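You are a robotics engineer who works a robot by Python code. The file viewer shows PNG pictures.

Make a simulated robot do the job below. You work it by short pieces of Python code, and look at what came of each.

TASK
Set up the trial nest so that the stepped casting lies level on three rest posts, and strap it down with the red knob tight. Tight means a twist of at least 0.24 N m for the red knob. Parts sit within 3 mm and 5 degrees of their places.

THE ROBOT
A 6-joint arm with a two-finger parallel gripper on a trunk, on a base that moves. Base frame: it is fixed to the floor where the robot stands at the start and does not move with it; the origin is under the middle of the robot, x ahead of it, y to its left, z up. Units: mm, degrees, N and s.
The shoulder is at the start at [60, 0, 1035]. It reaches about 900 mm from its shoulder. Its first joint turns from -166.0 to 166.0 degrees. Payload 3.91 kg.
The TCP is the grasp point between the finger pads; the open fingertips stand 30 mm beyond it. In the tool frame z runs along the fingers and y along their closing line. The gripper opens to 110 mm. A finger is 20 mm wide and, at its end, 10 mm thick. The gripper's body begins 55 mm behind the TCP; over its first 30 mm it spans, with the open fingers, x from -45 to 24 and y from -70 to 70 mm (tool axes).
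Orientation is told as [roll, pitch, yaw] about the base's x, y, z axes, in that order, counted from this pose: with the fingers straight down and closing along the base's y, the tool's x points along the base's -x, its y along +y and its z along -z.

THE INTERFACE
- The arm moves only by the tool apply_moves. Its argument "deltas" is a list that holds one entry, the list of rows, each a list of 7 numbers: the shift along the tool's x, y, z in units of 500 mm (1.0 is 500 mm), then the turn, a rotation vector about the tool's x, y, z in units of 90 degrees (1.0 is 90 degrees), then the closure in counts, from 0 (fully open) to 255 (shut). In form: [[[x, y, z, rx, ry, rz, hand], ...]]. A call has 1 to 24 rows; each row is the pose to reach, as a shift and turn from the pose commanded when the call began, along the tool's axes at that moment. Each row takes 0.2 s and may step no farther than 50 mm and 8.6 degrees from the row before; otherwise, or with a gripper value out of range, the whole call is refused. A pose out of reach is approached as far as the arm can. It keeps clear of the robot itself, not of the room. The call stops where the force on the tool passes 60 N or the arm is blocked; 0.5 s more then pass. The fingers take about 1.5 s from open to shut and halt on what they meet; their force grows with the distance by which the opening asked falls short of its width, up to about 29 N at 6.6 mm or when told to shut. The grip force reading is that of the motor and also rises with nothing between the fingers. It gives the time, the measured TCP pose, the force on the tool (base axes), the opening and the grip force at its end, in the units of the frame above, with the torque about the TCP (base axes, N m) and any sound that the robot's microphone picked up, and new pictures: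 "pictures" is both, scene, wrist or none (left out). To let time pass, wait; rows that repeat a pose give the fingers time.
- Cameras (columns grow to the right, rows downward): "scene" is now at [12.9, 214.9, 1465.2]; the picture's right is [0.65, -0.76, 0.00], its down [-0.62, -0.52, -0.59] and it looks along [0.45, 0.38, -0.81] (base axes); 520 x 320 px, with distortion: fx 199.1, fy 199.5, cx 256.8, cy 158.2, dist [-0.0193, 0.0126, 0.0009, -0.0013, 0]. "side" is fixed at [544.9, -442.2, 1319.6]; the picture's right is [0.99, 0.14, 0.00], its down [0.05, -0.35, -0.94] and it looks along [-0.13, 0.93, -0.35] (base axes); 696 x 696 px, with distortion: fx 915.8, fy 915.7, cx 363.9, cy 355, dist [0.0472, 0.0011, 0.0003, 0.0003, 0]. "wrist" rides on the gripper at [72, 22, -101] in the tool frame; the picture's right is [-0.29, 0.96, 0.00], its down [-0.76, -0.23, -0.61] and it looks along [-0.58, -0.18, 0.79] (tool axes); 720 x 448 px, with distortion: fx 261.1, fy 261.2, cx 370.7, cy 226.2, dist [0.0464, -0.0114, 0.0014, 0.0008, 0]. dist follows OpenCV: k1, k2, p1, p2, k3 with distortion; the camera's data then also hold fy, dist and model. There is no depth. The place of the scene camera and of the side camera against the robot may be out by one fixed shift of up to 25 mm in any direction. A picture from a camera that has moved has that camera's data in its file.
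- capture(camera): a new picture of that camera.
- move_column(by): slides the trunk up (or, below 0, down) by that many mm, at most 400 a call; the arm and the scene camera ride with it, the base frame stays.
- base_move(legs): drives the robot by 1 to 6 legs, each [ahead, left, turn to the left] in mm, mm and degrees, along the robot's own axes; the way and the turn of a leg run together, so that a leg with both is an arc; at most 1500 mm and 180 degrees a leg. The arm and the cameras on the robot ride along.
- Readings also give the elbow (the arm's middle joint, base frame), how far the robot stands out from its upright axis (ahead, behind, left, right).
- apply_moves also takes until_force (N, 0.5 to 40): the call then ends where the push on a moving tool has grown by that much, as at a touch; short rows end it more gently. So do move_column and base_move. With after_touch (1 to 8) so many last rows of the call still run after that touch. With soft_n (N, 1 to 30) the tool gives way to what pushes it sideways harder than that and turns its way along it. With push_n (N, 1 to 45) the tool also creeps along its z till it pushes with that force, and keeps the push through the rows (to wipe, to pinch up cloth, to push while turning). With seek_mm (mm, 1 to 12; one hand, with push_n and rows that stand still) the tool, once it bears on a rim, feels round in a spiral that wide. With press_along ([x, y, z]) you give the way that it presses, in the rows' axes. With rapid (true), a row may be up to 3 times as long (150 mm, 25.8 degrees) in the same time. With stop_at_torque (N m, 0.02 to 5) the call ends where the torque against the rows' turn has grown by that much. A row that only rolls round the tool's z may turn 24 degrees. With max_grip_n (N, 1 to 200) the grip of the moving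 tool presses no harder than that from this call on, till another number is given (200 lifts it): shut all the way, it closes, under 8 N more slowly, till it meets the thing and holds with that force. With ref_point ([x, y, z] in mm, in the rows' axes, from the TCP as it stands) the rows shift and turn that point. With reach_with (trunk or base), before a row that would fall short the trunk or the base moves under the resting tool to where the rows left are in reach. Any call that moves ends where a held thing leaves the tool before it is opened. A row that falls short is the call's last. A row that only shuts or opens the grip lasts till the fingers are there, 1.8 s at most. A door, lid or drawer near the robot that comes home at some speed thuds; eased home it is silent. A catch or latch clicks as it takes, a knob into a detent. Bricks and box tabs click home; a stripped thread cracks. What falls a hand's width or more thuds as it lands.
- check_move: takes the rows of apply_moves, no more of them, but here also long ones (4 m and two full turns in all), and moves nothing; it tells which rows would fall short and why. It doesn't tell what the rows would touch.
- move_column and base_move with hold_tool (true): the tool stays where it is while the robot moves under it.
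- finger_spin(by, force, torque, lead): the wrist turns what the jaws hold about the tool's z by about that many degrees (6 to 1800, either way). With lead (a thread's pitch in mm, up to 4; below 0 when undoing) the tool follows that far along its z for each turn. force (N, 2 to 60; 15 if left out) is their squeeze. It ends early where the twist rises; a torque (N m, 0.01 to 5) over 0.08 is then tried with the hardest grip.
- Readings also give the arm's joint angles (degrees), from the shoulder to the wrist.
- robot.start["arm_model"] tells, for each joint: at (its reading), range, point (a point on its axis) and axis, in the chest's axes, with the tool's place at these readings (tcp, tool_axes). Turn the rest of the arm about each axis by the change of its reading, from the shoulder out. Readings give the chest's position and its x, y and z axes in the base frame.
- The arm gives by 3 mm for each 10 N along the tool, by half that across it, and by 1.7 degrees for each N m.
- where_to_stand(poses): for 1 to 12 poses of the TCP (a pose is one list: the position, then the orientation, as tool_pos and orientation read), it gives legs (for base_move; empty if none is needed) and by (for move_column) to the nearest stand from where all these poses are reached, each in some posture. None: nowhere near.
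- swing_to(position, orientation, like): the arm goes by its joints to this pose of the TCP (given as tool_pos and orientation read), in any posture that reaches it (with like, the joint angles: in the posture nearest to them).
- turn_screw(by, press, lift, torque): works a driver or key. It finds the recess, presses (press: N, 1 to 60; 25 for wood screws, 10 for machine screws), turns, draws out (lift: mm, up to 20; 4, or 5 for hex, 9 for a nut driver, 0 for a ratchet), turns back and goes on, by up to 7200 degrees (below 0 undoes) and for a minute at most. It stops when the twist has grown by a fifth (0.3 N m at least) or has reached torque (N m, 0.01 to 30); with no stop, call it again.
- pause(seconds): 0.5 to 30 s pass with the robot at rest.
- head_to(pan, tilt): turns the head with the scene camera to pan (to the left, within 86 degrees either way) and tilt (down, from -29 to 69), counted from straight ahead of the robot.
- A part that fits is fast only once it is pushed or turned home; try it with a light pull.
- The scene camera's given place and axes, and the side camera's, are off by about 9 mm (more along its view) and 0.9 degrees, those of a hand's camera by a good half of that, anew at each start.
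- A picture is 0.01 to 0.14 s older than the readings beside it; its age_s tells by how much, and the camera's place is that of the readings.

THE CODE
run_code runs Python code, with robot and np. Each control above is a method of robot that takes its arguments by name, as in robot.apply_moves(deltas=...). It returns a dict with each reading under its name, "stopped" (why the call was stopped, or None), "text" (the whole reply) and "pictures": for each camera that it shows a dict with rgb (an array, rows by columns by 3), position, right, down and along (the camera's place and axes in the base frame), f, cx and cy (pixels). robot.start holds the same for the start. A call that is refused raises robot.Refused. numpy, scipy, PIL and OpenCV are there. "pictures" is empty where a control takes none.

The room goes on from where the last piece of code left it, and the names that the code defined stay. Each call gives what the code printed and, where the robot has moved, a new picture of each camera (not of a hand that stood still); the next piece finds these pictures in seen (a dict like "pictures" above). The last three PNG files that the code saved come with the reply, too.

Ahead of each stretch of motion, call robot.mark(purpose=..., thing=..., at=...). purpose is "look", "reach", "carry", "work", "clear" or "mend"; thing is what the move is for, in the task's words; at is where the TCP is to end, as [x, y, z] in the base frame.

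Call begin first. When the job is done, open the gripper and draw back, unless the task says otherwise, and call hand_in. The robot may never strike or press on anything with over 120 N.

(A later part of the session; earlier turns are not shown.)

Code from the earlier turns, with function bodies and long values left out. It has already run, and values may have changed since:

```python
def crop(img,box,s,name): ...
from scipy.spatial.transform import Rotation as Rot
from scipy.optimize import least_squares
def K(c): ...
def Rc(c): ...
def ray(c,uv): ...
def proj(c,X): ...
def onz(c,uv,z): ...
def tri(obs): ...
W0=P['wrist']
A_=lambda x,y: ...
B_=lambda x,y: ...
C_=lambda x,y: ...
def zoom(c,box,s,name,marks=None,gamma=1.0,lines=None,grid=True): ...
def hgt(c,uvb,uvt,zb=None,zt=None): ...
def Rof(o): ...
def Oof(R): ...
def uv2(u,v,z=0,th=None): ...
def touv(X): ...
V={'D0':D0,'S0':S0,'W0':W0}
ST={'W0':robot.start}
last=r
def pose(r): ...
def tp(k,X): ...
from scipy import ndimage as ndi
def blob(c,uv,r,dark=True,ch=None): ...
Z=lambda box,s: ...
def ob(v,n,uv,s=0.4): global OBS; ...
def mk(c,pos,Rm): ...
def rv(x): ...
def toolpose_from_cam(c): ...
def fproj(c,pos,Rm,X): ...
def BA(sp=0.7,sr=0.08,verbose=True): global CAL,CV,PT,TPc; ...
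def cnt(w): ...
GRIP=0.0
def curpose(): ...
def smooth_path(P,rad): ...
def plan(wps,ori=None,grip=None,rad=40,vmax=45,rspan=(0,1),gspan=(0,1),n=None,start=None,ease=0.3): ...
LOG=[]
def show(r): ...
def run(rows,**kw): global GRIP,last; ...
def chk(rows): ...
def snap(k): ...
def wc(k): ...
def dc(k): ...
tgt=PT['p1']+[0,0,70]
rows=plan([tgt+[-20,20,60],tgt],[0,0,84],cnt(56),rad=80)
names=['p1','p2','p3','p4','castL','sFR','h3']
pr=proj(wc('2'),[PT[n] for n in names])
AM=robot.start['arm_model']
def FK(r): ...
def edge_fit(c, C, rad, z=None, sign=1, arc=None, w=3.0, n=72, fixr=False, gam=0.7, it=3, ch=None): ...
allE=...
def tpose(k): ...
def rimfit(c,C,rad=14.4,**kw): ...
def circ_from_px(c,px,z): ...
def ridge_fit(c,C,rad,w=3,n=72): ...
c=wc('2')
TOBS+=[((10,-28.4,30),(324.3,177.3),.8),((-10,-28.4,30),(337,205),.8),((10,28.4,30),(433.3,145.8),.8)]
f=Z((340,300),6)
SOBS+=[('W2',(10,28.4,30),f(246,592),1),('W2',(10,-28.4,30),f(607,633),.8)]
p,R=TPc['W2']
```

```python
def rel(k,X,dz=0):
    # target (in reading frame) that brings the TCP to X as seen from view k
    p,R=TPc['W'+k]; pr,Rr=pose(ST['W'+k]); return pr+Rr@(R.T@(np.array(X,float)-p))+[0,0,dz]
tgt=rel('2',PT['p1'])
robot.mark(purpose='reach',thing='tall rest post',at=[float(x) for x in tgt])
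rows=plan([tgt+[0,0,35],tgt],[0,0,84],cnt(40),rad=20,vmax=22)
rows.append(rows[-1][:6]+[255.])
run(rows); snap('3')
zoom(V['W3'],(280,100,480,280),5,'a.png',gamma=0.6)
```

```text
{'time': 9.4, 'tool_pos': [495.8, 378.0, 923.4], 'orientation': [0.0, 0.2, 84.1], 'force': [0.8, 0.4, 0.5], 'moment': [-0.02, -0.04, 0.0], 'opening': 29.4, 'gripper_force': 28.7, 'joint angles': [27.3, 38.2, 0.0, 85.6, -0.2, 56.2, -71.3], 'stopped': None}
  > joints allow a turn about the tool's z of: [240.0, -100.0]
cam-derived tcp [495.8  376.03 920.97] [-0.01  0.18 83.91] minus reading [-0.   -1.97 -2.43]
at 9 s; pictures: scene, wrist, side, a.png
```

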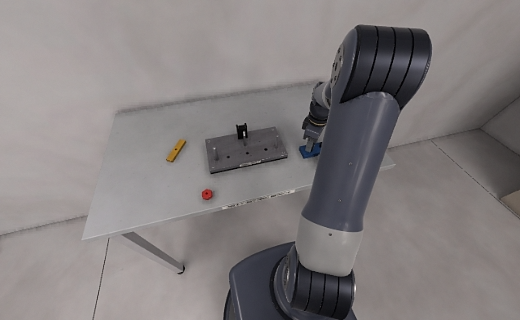

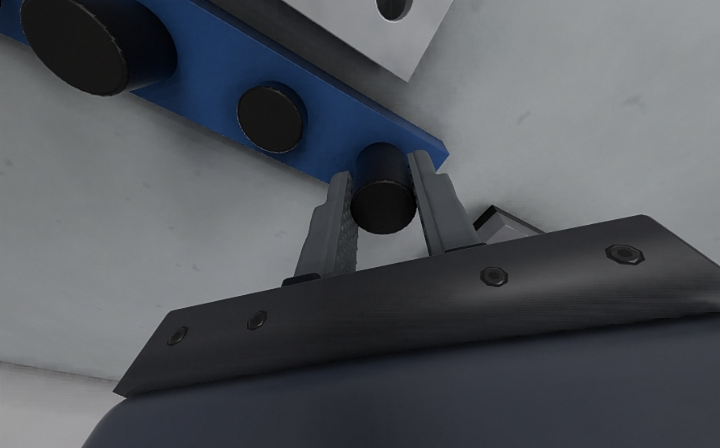

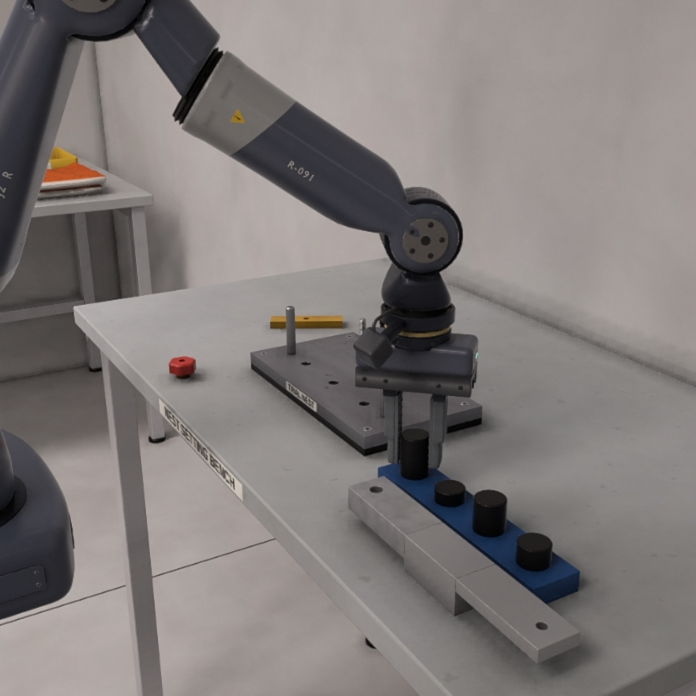

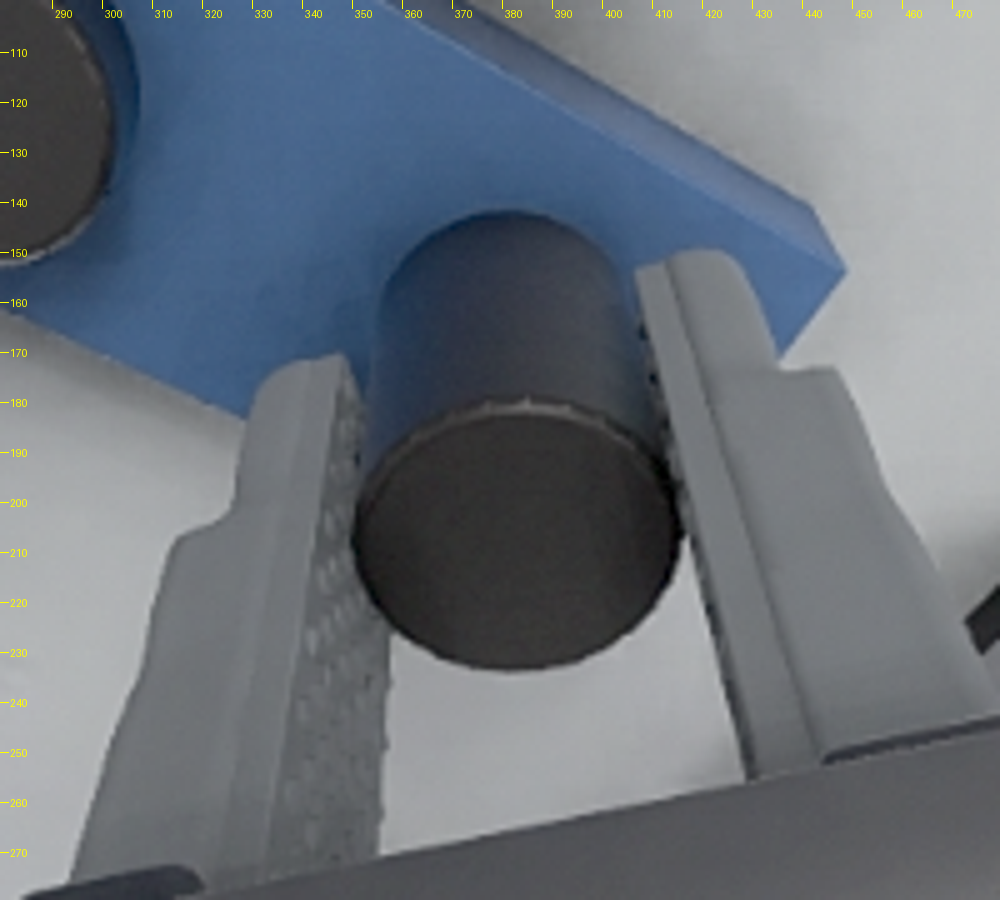

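```python
c=wc('3'); allE=[]
for n in ['p2','p3']:
    o=ridge_fit(c,PT[n],14.6,w=5); print(n,o[:5]); ob('W3',n,o[2],.6); allE+=list(o[5])
g=Z((280,100),5)
o=circ_from_px(c,[g(524,403),g(440,415),g(380,463),g(354,535),g(400,632),g(510,668),g(620,636),g(681,530),g(660,462),g(600,415)],PT['p1'][2]); print(o)
ob('W3','p1',o[2],.6)
TOBS+=[((10,-14.9,30),g(343,355),.8),((10,14.9,30),g(636,270),.8)]
BA(sp=1.0,sr=.1,verbose=False)
for k in TPc: print(k,TPc[k][0],Oof(TPc[k][1]))
p,R=TPc['W3']; print('post in tool',R.T@(PT['p1']-p)); print({n:PT[n] for n in ['p1','p2','p3','h3']})
def toolcam(img=None):
    d=mk(W0,CAL[0],CAL[1]); 
    if img is not None: d['rgb']=img
    return d
tc=toolcam(V['W3']['rgb'])
for z in (-1,0,1): print(z,circ_from_px(tc,[g(524,403),g(440,415),g(380,463),g(354,535),g(400,632),g(510,668),g(620,636),g(681,530),g(660,462),g(600,415)],z)[:2], circ_from_px(tc,[g(380,320),g(400,272),g(450,227),g(510,211),g(570,226),g(610,268)],z+42.5)[:2])
```

```text
p2 (array([533.56, 330.31, 891.3 ]), 14.46, array([269.48, 122.15]), 0.13, 57)
p3 (array([571.29, 283.84, 908.96]), 14.58, array([74.79, 49.43]), 0.11, 46)
(array([495.71, 376.22, 921.68]), np.float64(14.451551705142132), array([382.81, 208.38]))
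cost 29.8 n 86 mount [-6.14 -8.06  5.68  1.05 -0.06  0.12] +- [0.42 0.36 0.41 0.15 0.13 0.12] side [13.11  2.45  0.78  0.34 -0.05 -0.08]
big [('T', (-10, 55, 30), [-0.3, 1.6]), ('T', (10, -28.4, 30), [0.5, -1.3]), ('T', (-10, -28.4, 30), [1.5, 1.0]), ('T', (10, 28.4, 30), [-1.4, -0.1]), ('T', (10, -14.9, 30), [0.7, -1.2]), ('T', (10, 14.9, 30), [-1.9, -0.0]), ('SW0', (-10, -55, 30), [2.1, -0.7]), ('SW1', (10, -55, 30), [-1.2, -0.2]), ('SW2', (10, -28.4, 30), [-1.7, -0.5])]
W0 [ 364.5    26.69 1248.24] [ 0.02 -0.03 -0.05]
W1 [ 258.16  491.15 1248.18] [-0.13  0.03 39.92]
W2 [492.14 374.81 991.48] [ 0.14 -0.1  84.08]
W3 [495.12 376.97 922.4 ] [ 0.03  0.17 83.93]
post in tool [ 0.15 -0.24  1.17]
{'p1': array([495.34, 376.8 , 921.23]), 'p2': array([533.11, 330.14, 890.86]), 'p3': array([570.39, 283.54, 908.76]), 'h3': array([423.12, 530.69, 882.53])}
-1 (array([ 1.99,  0.2 , -1.  ]), np.float64(14.237627049455588)) (array([ 1.47,  0.19, 41.5 ]), np.float64(13.91970056250399))
0 (array([1.31, 0.05, 0.  ]), np.float64(14.388573960736274)) (array([ 0.99,  0.09, 42.5 ]), np.float64(14.021436378485474))
1 (array([ 0.64, -0.09,  1.  ]), np.float64(14.539520872057297)) (array([ 0.52, -0.01, 43.5 ]), np.float64(14.123172041143615))
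at 9 s; pictures: none, as the robot has not moved
```

```python
CMD=(TPc['W3'][0].copy(),Rof([0,0.1,84]))
def curpose(): return CMD
def run(rows,**kw):
    global last,GRIP,CMD
    r=robot.apply_moves(deltas=[rows],**kw); last=r; GRIP=rows[-1][6]; LOG.append(r); show(r)
    p,R=CMD; w=np.array(rows[-1]); CMD=(p+R@(w[:3]*500),R@rv(w[3:6]*90))
    if r['stopped'] or 'push_n' in kw or 'soft_n' in kw: CMD=(np.array(r['tool_pos']),CMD[1])
    print('CMD',CMD[0],Oof(CMD[1])); return r
def at(X,z): return np.array([X[0],X[1],z],float)
def mark(p,t,X): robot.mark(purpose=p,thing=t,at=[round(float(x),1) for x in X])
h=PT['h3']
rows=plan([at(CMD[0],1022),at(h,1022),at(h,985)],[0,0,84],rad=[55,25],vmax=36)
mark('carry','tall rest post',at(h,927))
run(rows); snap('4')
def preview(k,names,box,s,nm='a.png',gamma=.6):
    pr=proj(wc(k),[PT[n] for n in names]); print(dict(zip(names,pr.round(1).tolist()))); zoom(V['W'+k],box,s,nm,gamma=gamma,marks=pr)
NEST=['h1','h2','h3','sFL','sFR','sBL','sBR','pinL','pinR','stud']
preview('4',NEST,(240,0,560,280),4)
zoom(V['D4'],(310,290,440,440),7,'b.png',gamma=.6)
```

```text
{'time': 12.4, 'tool_pos': [425.8, 530.6, 986.0], 'orientation': [0.0, 0.3, 84.1], 'force': [0.1, 0.1, -2.7], 'moment': [0.02, 0.06, -0.01], 'opening': 29.4, 'gripper_force': 29.2, 'joint angles': [6.2, 31.9, 0.0, 83.1, -0.1, 65.1, -50.3], 'stopped': None}
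  > joints allow a turn about the tool's z of: [220.0, -120.0]
CMD [423.12 530.69 985.  ] [ 0.  0. 84.]
cam-derived tcp [424.82 530.45 985.09] [-0.07  0.27 84.05] minus reading [-0.98 -0.15 -0.91]
{'h1': [522.5, 209.2], 'h2': [458.2, 174.0], 'h3': [381.4, 131.3], 'sFL': [601.1, 210.6], 'sFR': [320.9, 34.9], 'sBL': [491.7, 291.0], 'sBR': [265.3, 197.9], 'pinL': [604.9, 280.6], 'pinR': [313.7, 133.9], 'stud': [446.3, 272.4]}
at 12 s; pictures: scene, wrist, side, a.png, b.png
```

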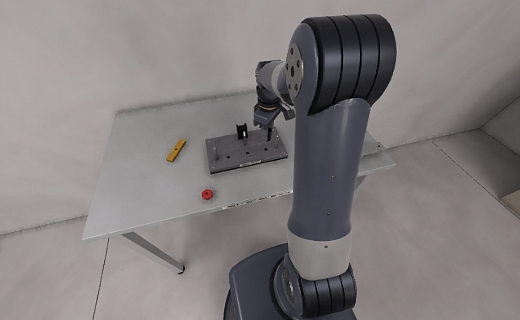

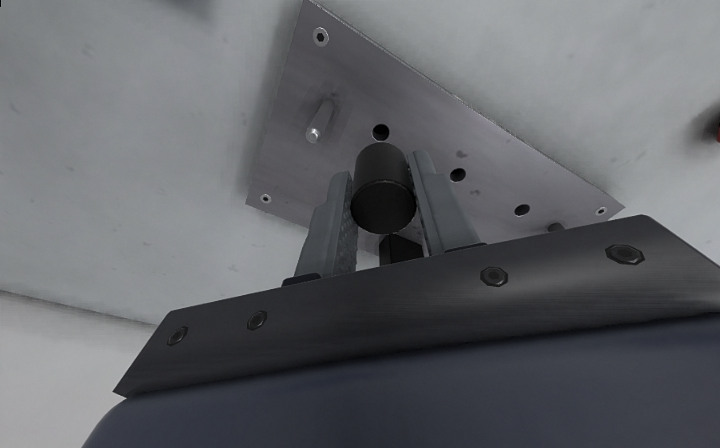

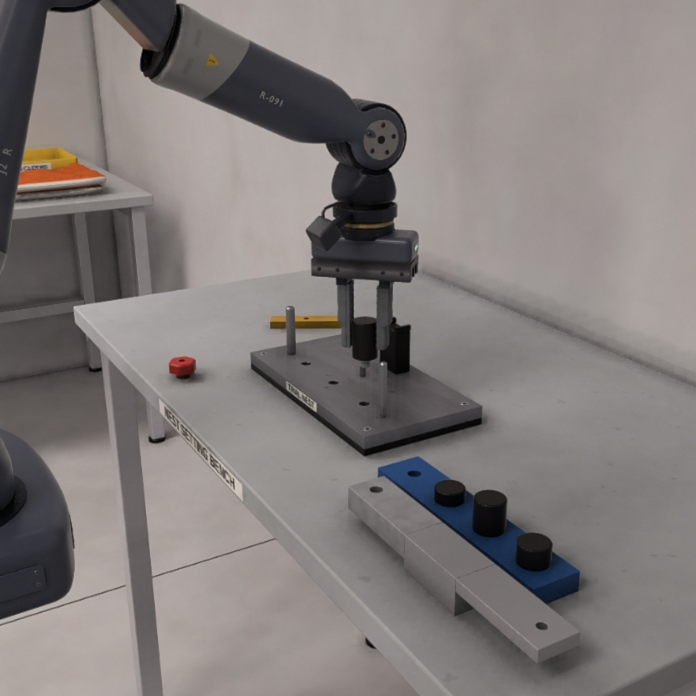

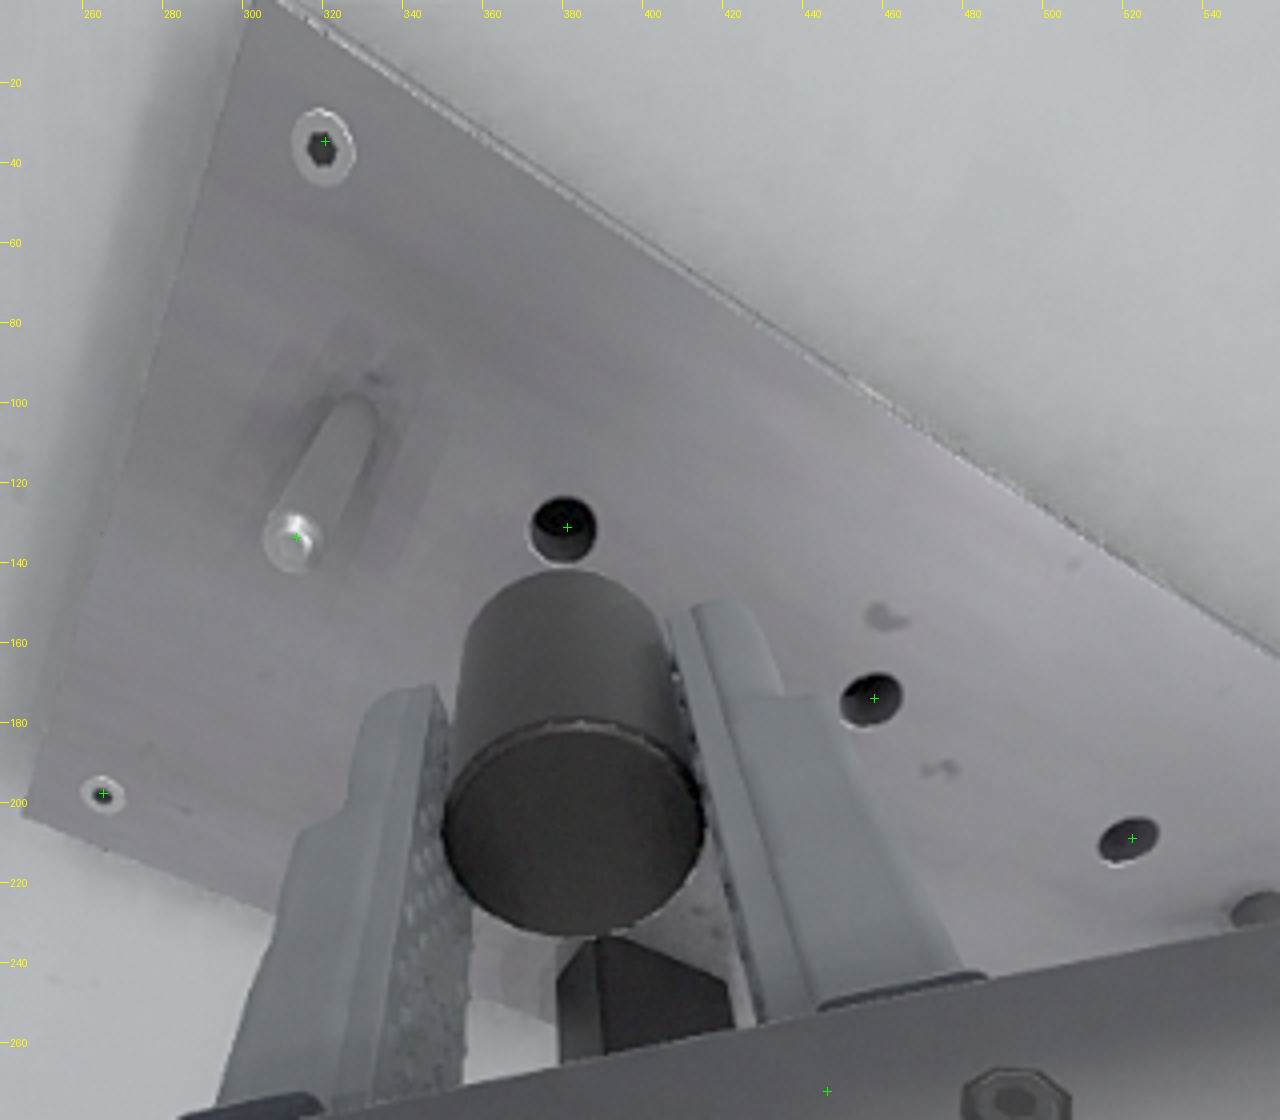

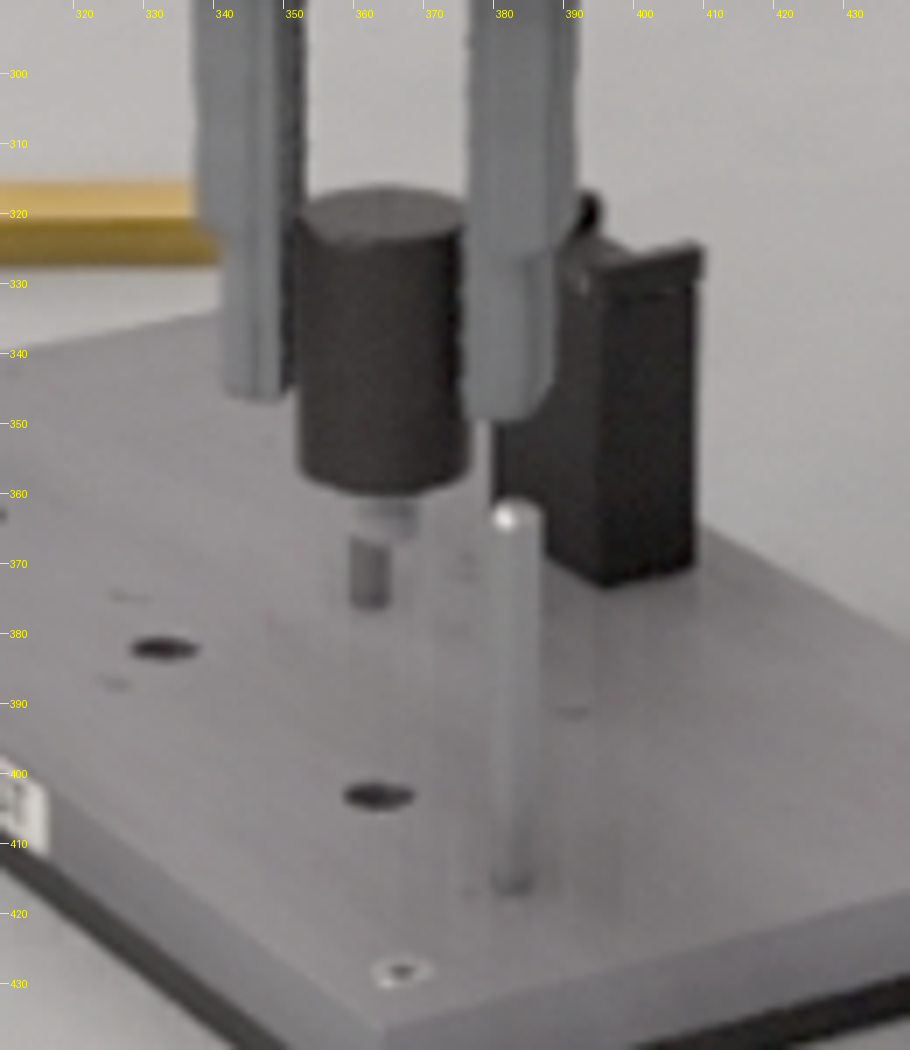

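```python
def autoobs(k,names):
    c=wc(k); v='W'+k
    for n in names:
        p=proj(c,PT[n])[0]
        if n[0]=='h':
            o=edge_fit(c,PT[n],6.2,sign=1,w=3.5); ob(v,n,o[2],.3); print(n,o[:5])
        elif n[0]=='s':
            rr=np.linalg.norm(proj(c,PT[n]+[2.2,0,0])[0]-p); q=blob(c,p,max(rr,1.5)); q=blob(c,q,max(rr,1.5)); ob(v,n,q,.4); print(n,p,np.array(q))
autoobs('4',['h1','h2','h3','sFR','sFL','sBR'])
a=Z((240,0),4); ob('W4','pinR',a(292,544),.5); ob('W4','sFR',a(322,149),.4)
b=Z((310,290),7)
SOBS+=[('W4',(.5,0,1),b(385,213),.6)]
BA(sp=1.0,sr=.1,verbose=False)
p,R=TPc['W4']; print(p,Oof(R),'h3 in tool',R.T@(PT['h3']-p), PT['h3'])
print(proj(dc('4'),[p+R@[.5,0,z] for z in (1,43.5,55.5)]),b(385,213),b(387,533))
```

```text
h1 (array([331.58, 645.96, 882.6 ]), 6.28, array([521.64, 209.55]), 0.1, 72)
h2 (array([377.76, 588.54, 882.46]), 6.3, array([457.38, 174.62]), 0.09, 72)
h3 (array([423.98, 531.04, 882.53]), 6.27, array([380.51, 132.17]), 0.07, 72)
sFR [320.88  34.88] [319.96  36.86]
sFL [601.05 210.57] [600.72 210.99]
sBR [265.34 197.94] [265.11 198.59]
cost 31.1 n 102 mount [-6.23 -7.95  5.73  1.03 -0.02  0.11] +- [0.38 0.34 0.4  0.13 0.12 0.11] side [13.25  1.96  1.1   0.36 -0.06 -0.1 ]
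big [('T', (-10, 55, 30), [-0.2, 1.6]), ('T', (10, -28.4, 30), [0.5, -1.2]), ('T', (-10, -28.4, 30), [1.5, 1.1]), ('T', (10, 28.4, 30), [-1.4, -0.1]), ('T', (10, -14.9, 30), [0.6, -1.1]), ('T', (10, 14.9, 30), [-1.9, -0.0]), ('SW0', (-10, -55, 30), [2.2, -0.6]), ('SW1', (10, -55, 30), [-1.2, -0.3]), ('SW2', (10, -28.4, 30), [-1.8, -0.7])]
[424.72 530.26 985.66] [-0.05  0.3  84.03] h3 in tool [ -0.98   1.43 103.44] [423.43 530.83 882.22]
[[364.44 320.43]
 [364.46 355.59]
 [364.47 365.33]] (364.5, 319.92857142857144) (364.7857142857143, 365.6428571428571)
at 12 s; pictures: none, as the robot has not moved
```

```python
def lower(dxy,dz,fine=18,step=5,fstep=2.5,ori=None):
    p0,Ra=CMD; zs=[]; n1=max(int(np.ceil((dz-fine)/step)),0)
    zs=list(np.linspace(0,dz-fine,n1+1)[1:]) if n1 else []
    z0=zs[-1] if zs else 0; n2=int(np.ceil((dz-z0)/fstep)); zs+=list(np.linspace(z0,dz,n2+1)[1:])
    rvv=np.zeros(3) if ori is None else Rot.from_matrix(Ra.T@(Rof(ori) if np.ndim(ori)==1 else ori)).as_rotvec()
    rows=[]
    for i,z in enumerate(zs):
        f=min(1,(i+1)/max(min(3,n1),1)); d=np.array([dxy[0]*f,dxy[1]*f,-z])
        rows.append([float(x) for x in list(Ra.T@d/500)+list(np.degrees(rvv)*f/90)+[GRIP]])
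    return rows
tip=p+R@[.5,0,55.5]; d=PT['h3']-tip; print(d)
CMD=(p.copy(),CMD[1])
rows=lower(d[:2],p[2]-(PT['h3'][2]+43.5)+2); print(len(rows))
run(rows,until_force=7); snap('5')
zoom(V['D5'],(310,320,440,440),7,'b.png',gamma=.6)
```

```text
[ -1.25   1.37 -47.95]
17
{'time': 16.0, 'tool_pos': [423.0, 532.0, 926.7], 'orientation': [-0.1, 0.3, 84.1], 'force': [2.0, -1.2, 3.5], 'moment': [-0.03, 0.07, -0.02], 'opening': 29.4, 'gripper_force': 29.1, 'joint angles': [6.0, 37.1, 0.0, 86.7, -0.2, 56.2, -49.9], 'stopped': None}
  > joints allow a turn about the tool's z of: [220.0, -120.0]
CMD [423.47 531.63 923.72] [ 0.  0. 84.]
cam-derived tcp [421.96 530.9  925.67] [-0.08  0.21 83.96] minus reading [-1.04 -1.1  -1.03]
at 16 s; pictures: scene, wrist, side, b.png
```

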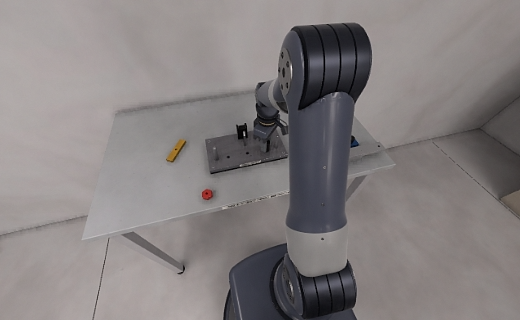

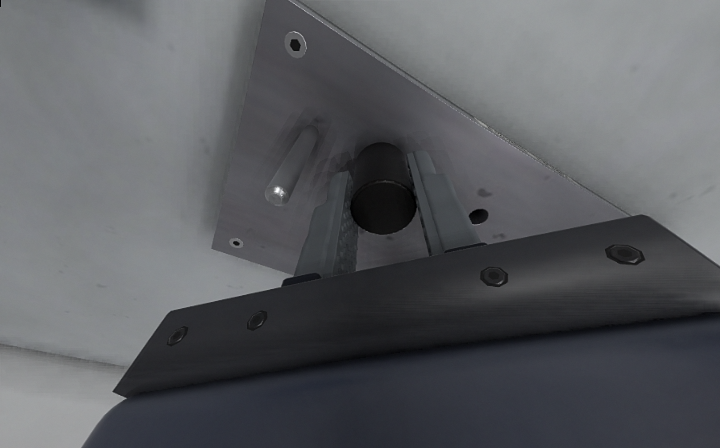

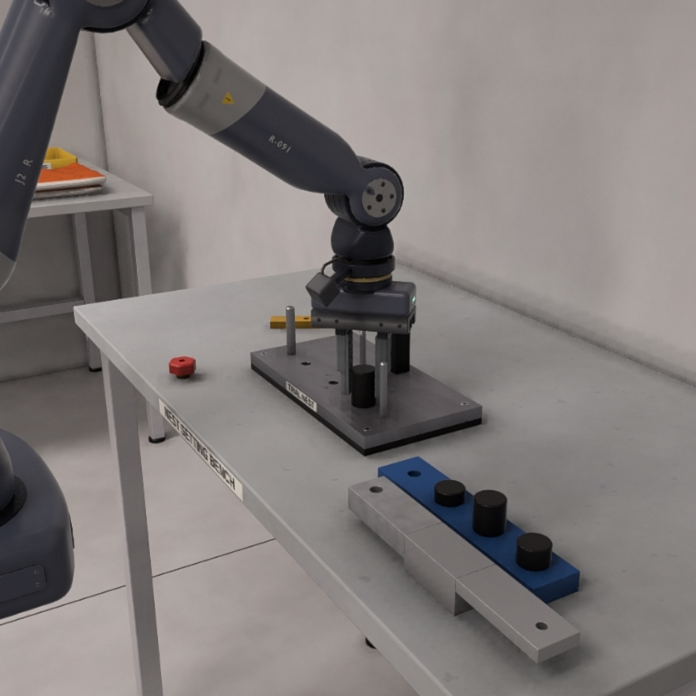

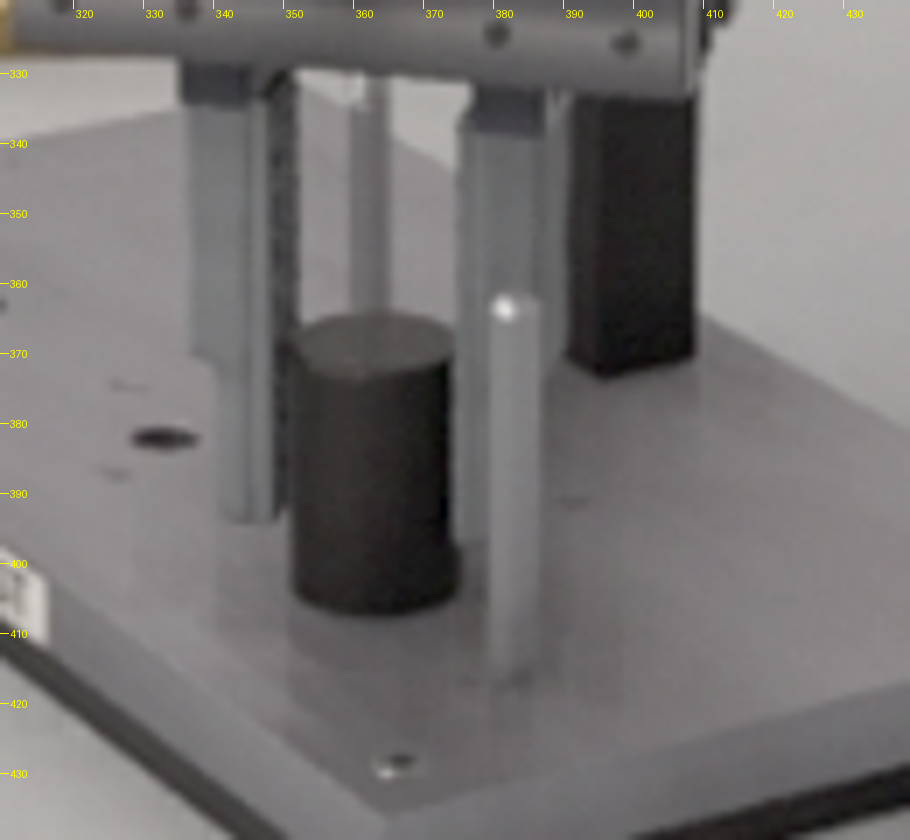

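```python
def openrow(w): return [0.,0.,0.,0.,0.,0.,float(round(cnt(w)))]
def chain(pre,*a,**k):
    global GRIP
    g=GRIP; GRIP=pre[-1][6]; rows=pre+plan(*a,**k); GRIP=g; return rows
mark('clear','tall rest post',at(CMD[0],1000))
run([openrow(44)])
q=PT['p3']; tgt=at(q,915)
mark('reach','31 mm rest post',tgt)
rows=plan([at(CMD[0],1008),at(q,1000),tgt],[0,0,84],cnt(46),rad=[35,55],vmax=42)
rows.append(rows[-1][:6]+[255.]); print(len(rows))
run(rows); snap('6')
zoom(V['W6'],(280,100,480,280),5,'a.png',gamma=0.6)
```

```text
{'time': 17.5, 'tool_pos': [423.0, 532.3, 926.5], 'orientation': [-0.1, 0.3, 84.1], 'force': [-0.3, -0.6, 0.3], 'moment': [-0.03, -0.01, -0.01], 'opening': 44.3, 'gripper_force': 0.0, 'joint angles': [5.9, 37.1, 0.0, 86.7, -0.3, 56.3, -49.8], 'stopped': None}
  > mean force: [0.53, -0.18, -0.14]
  > joints allow a turn about the tool's z of: [220.0, -120.0]
CMD [423.47 531.63 923.72] [ 0.  0. 84.]
16
{'time': 21.5, 'tool_pos': [569.5, 284.3, 914.4], 'orientation': [-0.2, -0.1, 84.1], 'force': [0.3, -0.2, 0.5], 'moment': [0.01, 0.02, 0.0], 'opening': 29.7, 'gripper_force': 29.3, 'joint angles': [39.2, 46.8, 0.0, 71.7, 0.1, 61.3, -83.4], 'stopped': None}
  > joints allow a turn about the tool's z of: [250.0, -90.0]
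CMD [570.65 283.48 915.  ] [ 0.  0. 84.]
cam-derived tcp [569.36 283.43 913.1 ] [-0.24 -0.16 84.16] minus reading [-0.14 -0.87 -1.3 ]
at 22 s; pictures: scene, wrist, side, a.png
```

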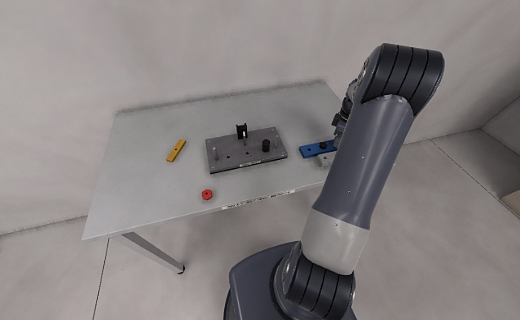

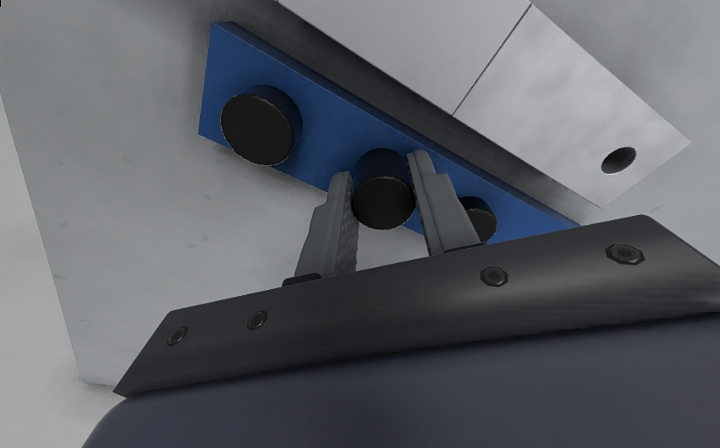

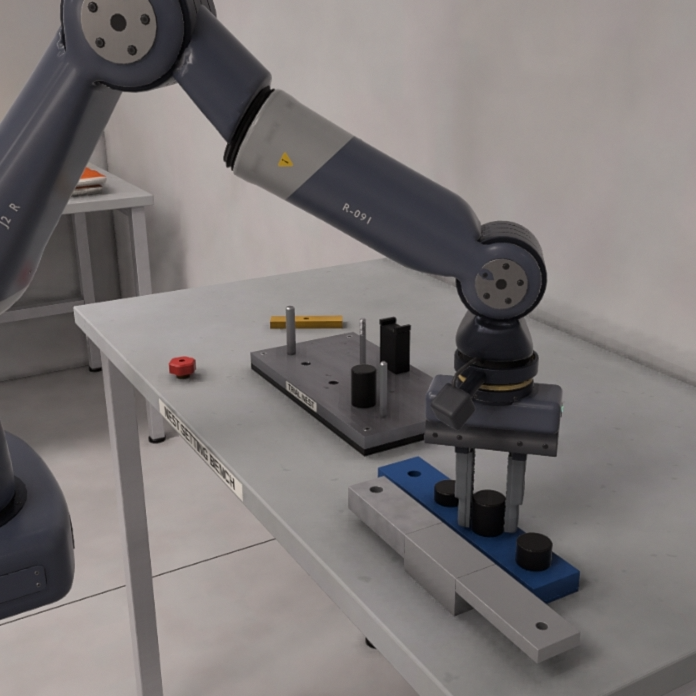

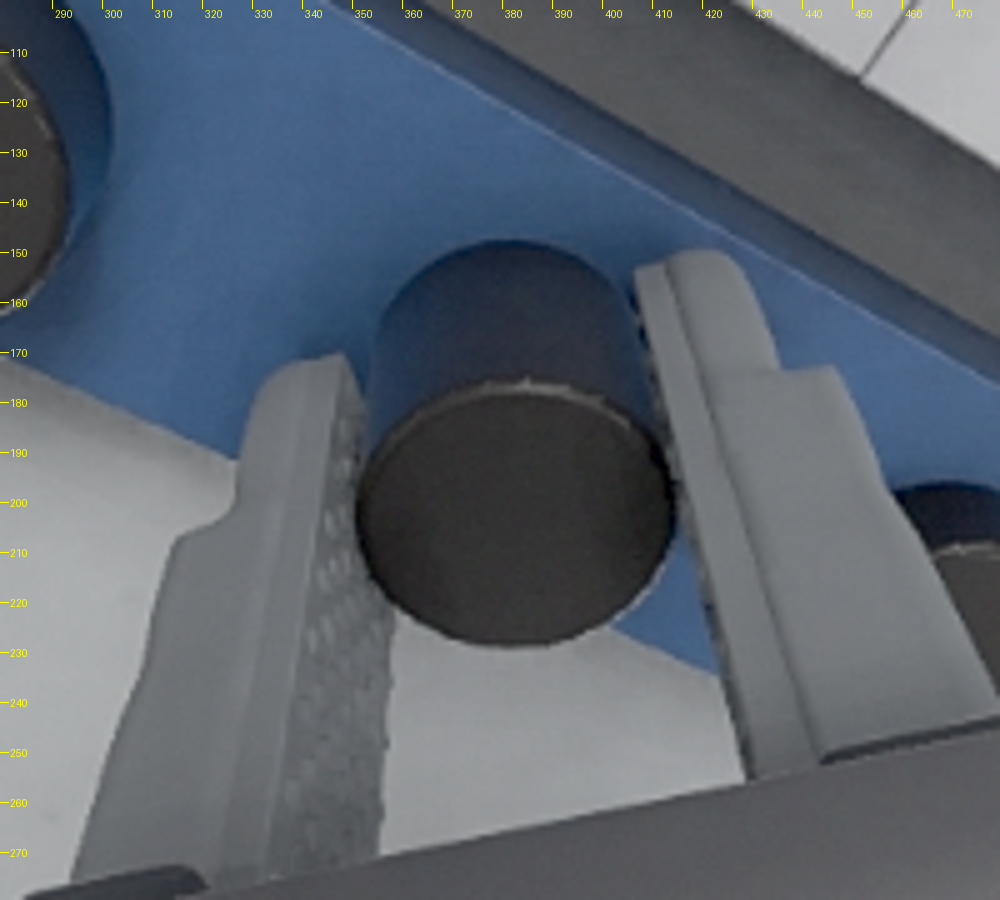

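```python
c=wc('6')
o=ridge_fit(c,PT['p4'],14.6,w=5); print(o[:5]); ob('W6','p4',o[2],.6)
px3=[g(524,385),g(440,400),g(380,449),g(357,515),g(400,612),g(510,646),g(620,610),g(676,510),g(655,442),g(600,396)]
o=circ_from_px(c,px3,PT['p3'][2]); print(o); ob('W6','p3',o[2],.6)
o=edge_fit(c,PT['castL'],6.5,sign=1,w=4); print(o[:5]); ob('W6','castL',o[2],.5)
autoobs('5',['h2','sFR','sBR'])
BA(sp=1.0,sr=.1,verbose=False)
p,R=TPc['W6']; inh=R.T@(PT['p3']-p); print(p,'post in tool',inh,{n:PT[n] for n in ['p1','p2','p3','p4','h1']})
h=PT['h1']
rows=plan([at(CMD[0],1012),at(h,1012),at(h,975)],[0,0,84],rad=[55,25],vmax=45)
mark('carry','31 mm rest post',at(h,919))
run(rows); snap('7')
preview('7',NEST,(100,0,560,280),2.8)
```

```text
(array([608.44, 237.15, 896.92]), 14.58, array([256.93, 133.41]), 0.14, 51)
(array([569.64, 283.87, 908.51]), np.float64(14.624492893974411), array([382.6 , 204.38]))
(array([465.47, 312.1 , 893.59]), 6.54, array([617.89, 160.32]), 0.05, 72)
h2 (array([376.58, 588.54, 882.16]), 6.14, array([478.06, 216.15]), 0.12, 72)
sFR [293.15  43.99] [294.78  44.62]
sBR [234.4 243. ] [235.81 242.86]
cost 34.0 n 114 mount [-6.15 -8.04  5.79  1.06 -0.05  0.1 ] +- [0.36 0.31 0.39 0.13 0.11 0.11] side [13.58  2.2   1.07  0.36 -0.02 -0.06]
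big [('T', (-10, 55, 30), [-0.2, 1.6]), ('T', (10, -28.4, 30), [0.5, -1.2]), ('T', (-10, -28.4, 30), [1.5, 1.1]), ('T', (10, 28.4, 30), [-1.3, -0.1]), ('T', (10, -14.9, 30), [0.6, -1.1]), ('T', (10, 14.9, 30), [-1.9, 0.0]), ('SW0', (-10, -55, 30), [2.1, -0.6]), ('SW1', (10, -55, 30), [-1.1, -0.3]), ('SW2', (10, -28.4, 30), [-1.7, -0.5])]
[569.78 283.25 914.07] post in tool [-0.56 -0.54  5.69] {'p1': array([495.45, 377.09, 920.91]), 'p2': array([533.22, 330.42, 890.51]), 'p3': array([570.4 , 283.76, 908.38]), 'p4': array([608.78, 236.47, 896.85]), 'h1': array([330.76, 646.22, 882.19])}
{'time': 25.6, 'tool_pos': [330.1, 646.9, 974.0], 'orientation': [-0.2, 0.0, 84.1], 'force': [0.1, -0.6, -1.2], 'moment': [-0.03, -0.02, 0.01], 'opening': 29.2, 'gripper_force': 28.5, 'joint angles': [-12.3, 34.0, 0.0, 82.1, -0.1, 63.8, -31.7], 'stopped': None}
  > joints allow a turn about the tool's z of: [200.0, -140.0]
CMD [330.76 646.22 975.  ] [ 0.  0. 84.]
cam-derived tcp [327.74 646.07 971.77] [-0.24  0.1  84.14] minus reading [-2.36 -0.83 -2.23]
{'h1': [376.7, 138.1], 'h2': [273.9, 81.0], 'h3': [134.6, 3.1], 'sFL': [473.9, 139.8], 'sFR': [-10.2, -152.9], 'sBL': [380.5, 255.0], 'sBR': [29.3, 117.1], 'pinL': [443.2, 214.0], 'pinR': [-107.7, -48.2], 'stud': [206.0, 195.5]}
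at 26 s; pictures: scene, wrist, side, a.png
```

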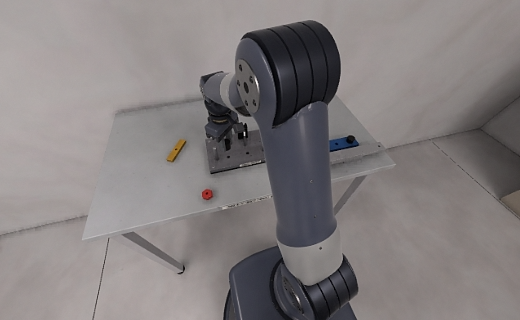

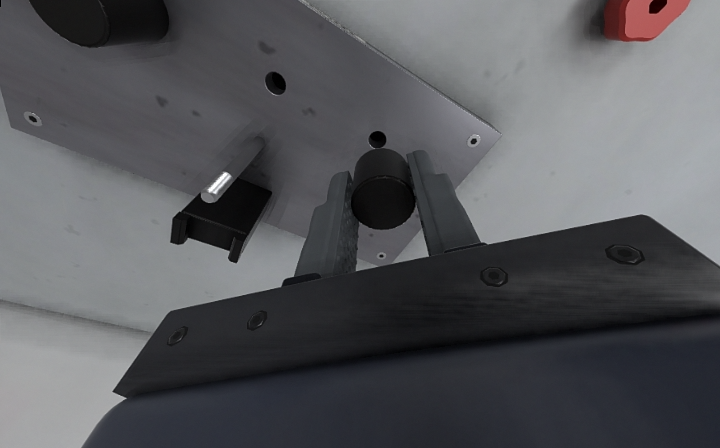

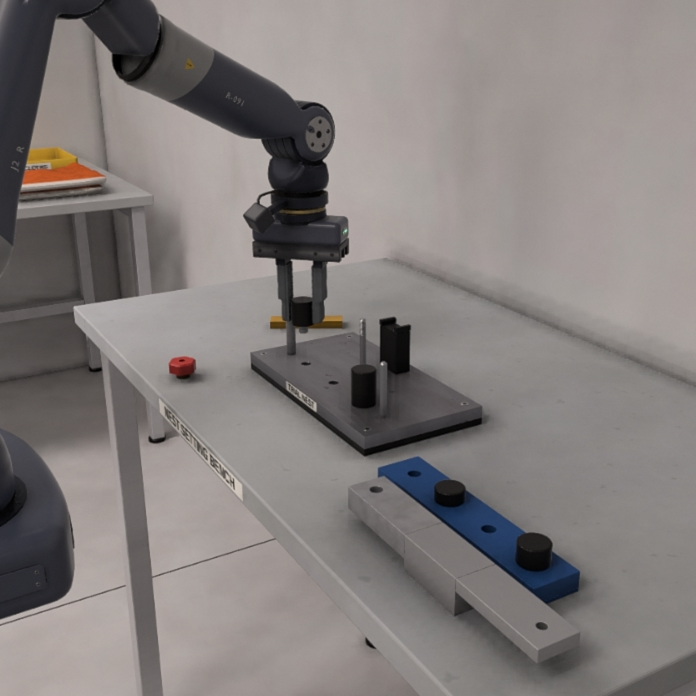

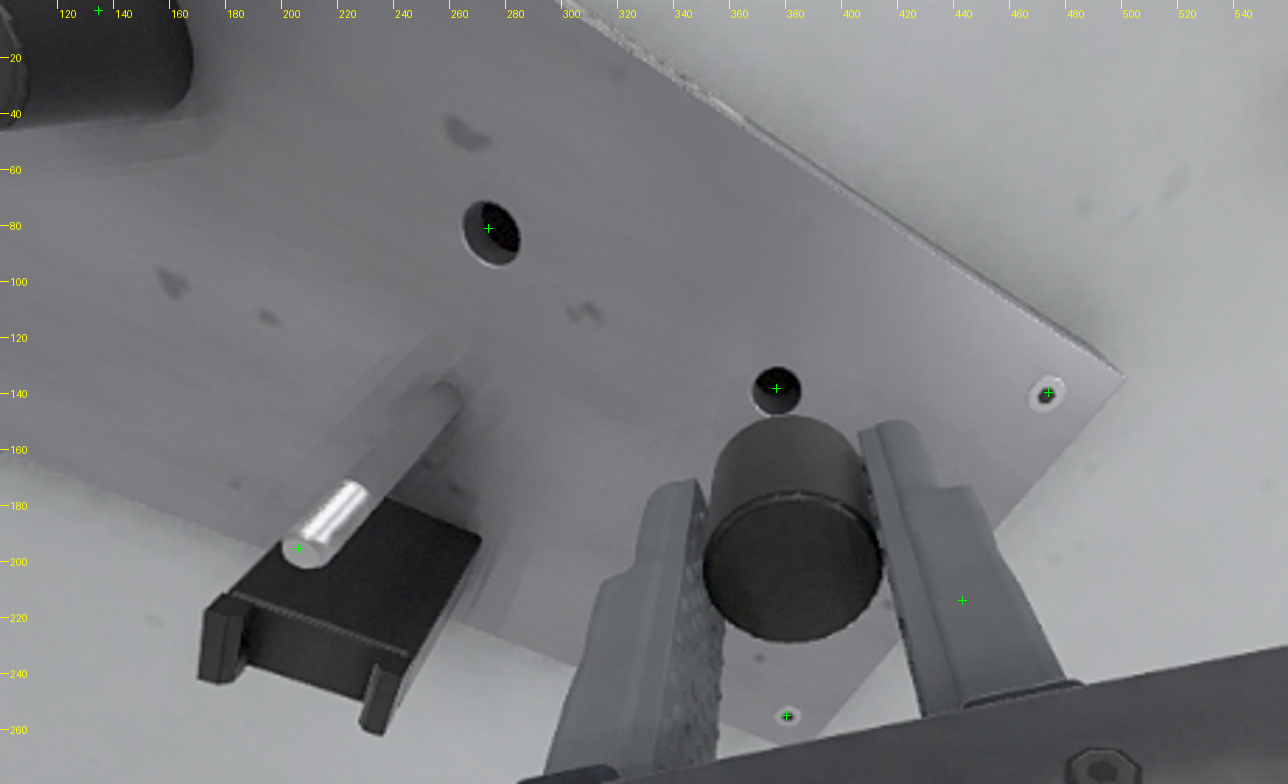

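```python
autoobs('7',['h1','h2','sFL','sBL'])
a=Z((100,0),2.8); ob('W7','stud',a(304,551),.5); ob('W7','sBR',blob(V['W7'],(32.5,119),3.5),.6)
BA(sp=1.2,sr=.1,verbose=False)
p,R=TPc['W7']; print(p,Oof(R),'h1 in tool',R.T@(PT['h1']-p), PT['h1'])
tip=p+R@[-.4,-.2,48.5]; d=PT['h1']-tip; print(d)
assert np.hypot(*d[:2])<4
CMD=(p.copy(),CMD[1])
rows=lower(d[:2],p[2]-(PT['h1'][2]+36.4)+2); print(len(rows))
run(rows,until_force=7); snap('8')
zoom(V['D8'],(260,290,400,420),7,'b.png',gamma=.6)
```

```text
h1 (array([330.84, 647.09, 882.19]), 6.22, array([377.04, 139.3 ]), 0.07, 72)
h2 (array([376.87, 589.9 , 882.08]), 6.27, array([275.26,  83.04]), 0.06, 72)
sFL [473.89 139.79] [473.25 140.88]
sBL [380.49 254.99] [380.92 255.62]
cost 34.5 n 126 mount [-6.2  -8.    5.73  1.04 -0.03  0.1 ] +- [0.37 0.31 0.39 0.13 0.11 0.1 ] side [13.6   2.19  1.07  0.36 -0.03 -0.07]
big [('T', (-10, 55, 30), [-0.2, 1.6]), ('T', (10, -28.4, 30), [0.5, -1.2]), ('T', (-10, -28.4, 30), [1.5, 1.1]), ('T', (10, 28.4, 30), [-1.4, -0.1]), ('T', (10, -14.9, 30), [0.6, -1.1]), ('T', (10, 14.9, 30), [-1.9, -0.0]), ('SW0', (-10, -55, 30), [2.1, -0.6]), ('SW1', (10, -55, 30), [-1.2, -0.3]), ('SW2', (10, -28.4, 30), [-1.8, -0.6])]
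[328.73 645.58 973.51] [-0.22  0.07 84.12] h1 in tool [-1.15 -1.59 91.51] [330.77 646.42 882.  ]
[  1.62   0.54 -43.01]
16
{'time': 29.0, 'tool_pos': [331.8, 646.9, 918.5], 'orientation': [-0.1, -0.1, 84.1], 'force': [-0.2, 0.2, 3.6], 'moment': [-0.01, 0.1, -0.01], 'opening': 29.2, 'gripper_force': 29.0, 'joint angles': [-12.2, 39.3, 0.0, 84.6, -0.1, 55.9, -32.0], 'stopped': None}
  > joints allow a turn about the tool's z of: [200.0, -140.0]
CMD [330.35 646.12 916.4 ] [ 0.  0. 84.]
cam-derived tcp [331.34 647.58 916.59] [-0.2  -0.08 84.11] minus reading [-0.46  0.68 -1.91]
at 29 s; pictures: scene, wrist, side, b.png
```

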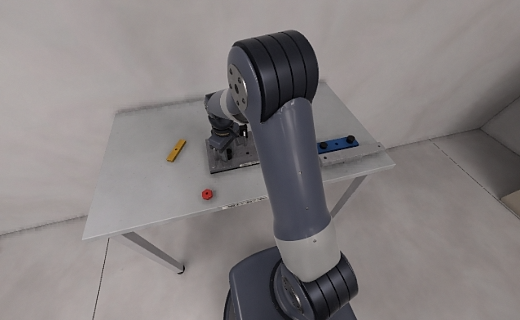

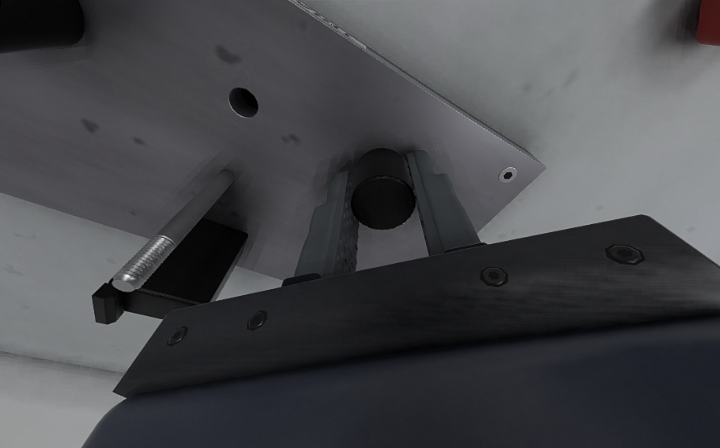

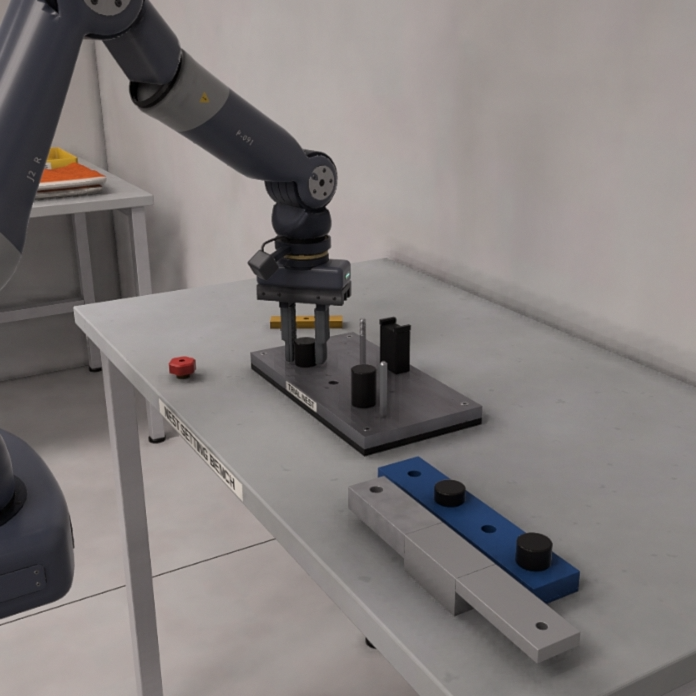

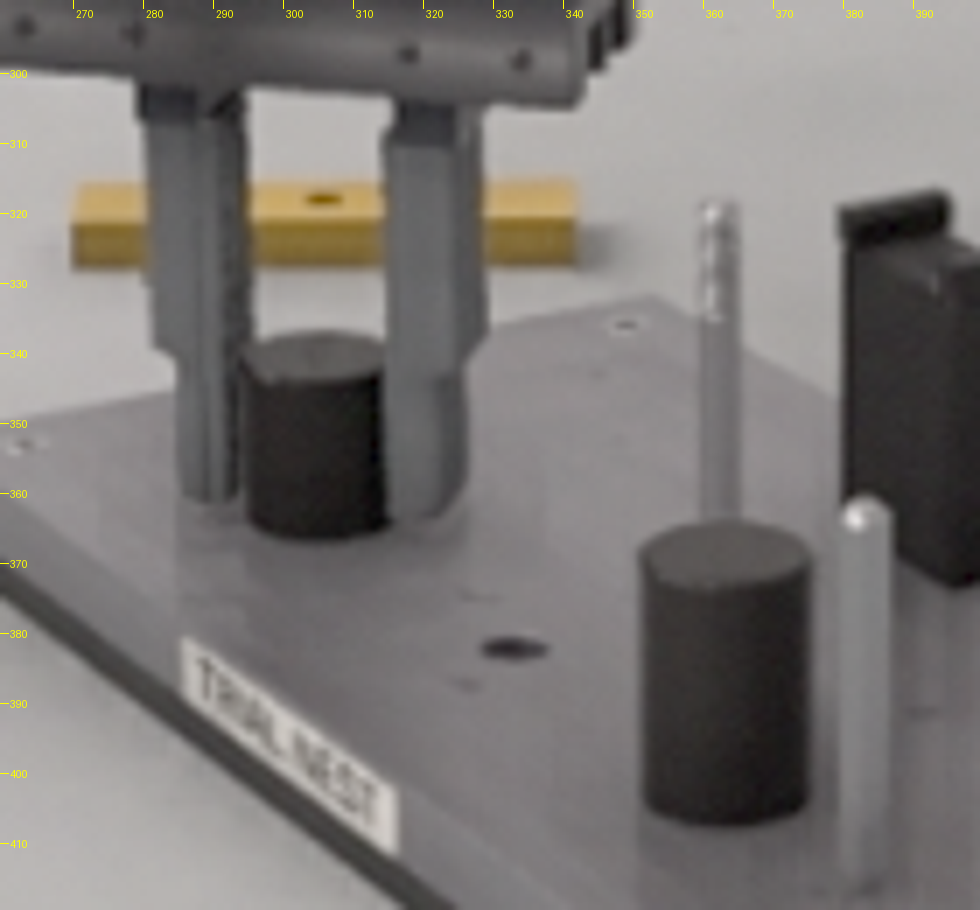

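```python
mark('clear','31 mm rest post',at(CMD[0],1000))
run([openrow(44)])
q=PT['p4']; tgt=at(q,913)+[.5,0,0]
mark('reach','19 mm rest post',tgt)
rows=plan([at(CMD[0],1008),at(q,1000),tgt],[0,0,84],cnt(46),rad=[35,55],vmax=46)
rows.append(rows[-1][:6]+[255.]); print(len(rows))
run(rows); snap('9')
zoom(V['W9'],(280,100,480,280),5,'a.png',gamma=0.6)
zoom(V['W8'],(85,215,195,330),9,'b.png',gamma=0.7)
```

```text
{'time': 30.0, 'tool_pos': [331.9, 646.5, 918.9], 'orientation': [-0.1, 0.0, 84.1], 'force': [0.0, 0.4, 0.8], 'moment': [-0.03, 0.01, -0.01], 'opening': 44.5, 'gripper_force': 0.1, 'joint angles': [-12.1, 39.2, 0.0, 84.6, -0.1, 56.1, -32.0], 'stopped': None}
  > mean force: [-0.41, -0.06, -0.25]
  > joints allow a turn about the tool's z of: [200.0, -140.0]
CMD [330.35 646.12 916.4 ] [ 0.  0. 84.]
21
{'time': 35.0, 'tool_pos': [609.5, 237.4, 911.5], 'orientation': [0.3, 0.0, 84.1], 'force': [-5.6, -0.2, 0.1], 'moment': [-0.05, 0.18, 0.0], 'opening': 29.1, 'gripper_force': 28.4, 'joint angles': [44.0, 53.0, 0.0, 60.4, 0.1, 66.9, -88.2], 'stopped': None}
  > joints allow a turn about the tool's z of: [260.0, -80.0]
CMD [609.33 236.48 913.  ] [ 0.  0. 84.]
cam-derived tcp [608.68 235.32 909.68] [ 0.4  -0.1  84.12] minus reading [-0.82 -2.08 -1.82]
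at 35 s; pictures: scene, wrist, side, a.png, b.png
```

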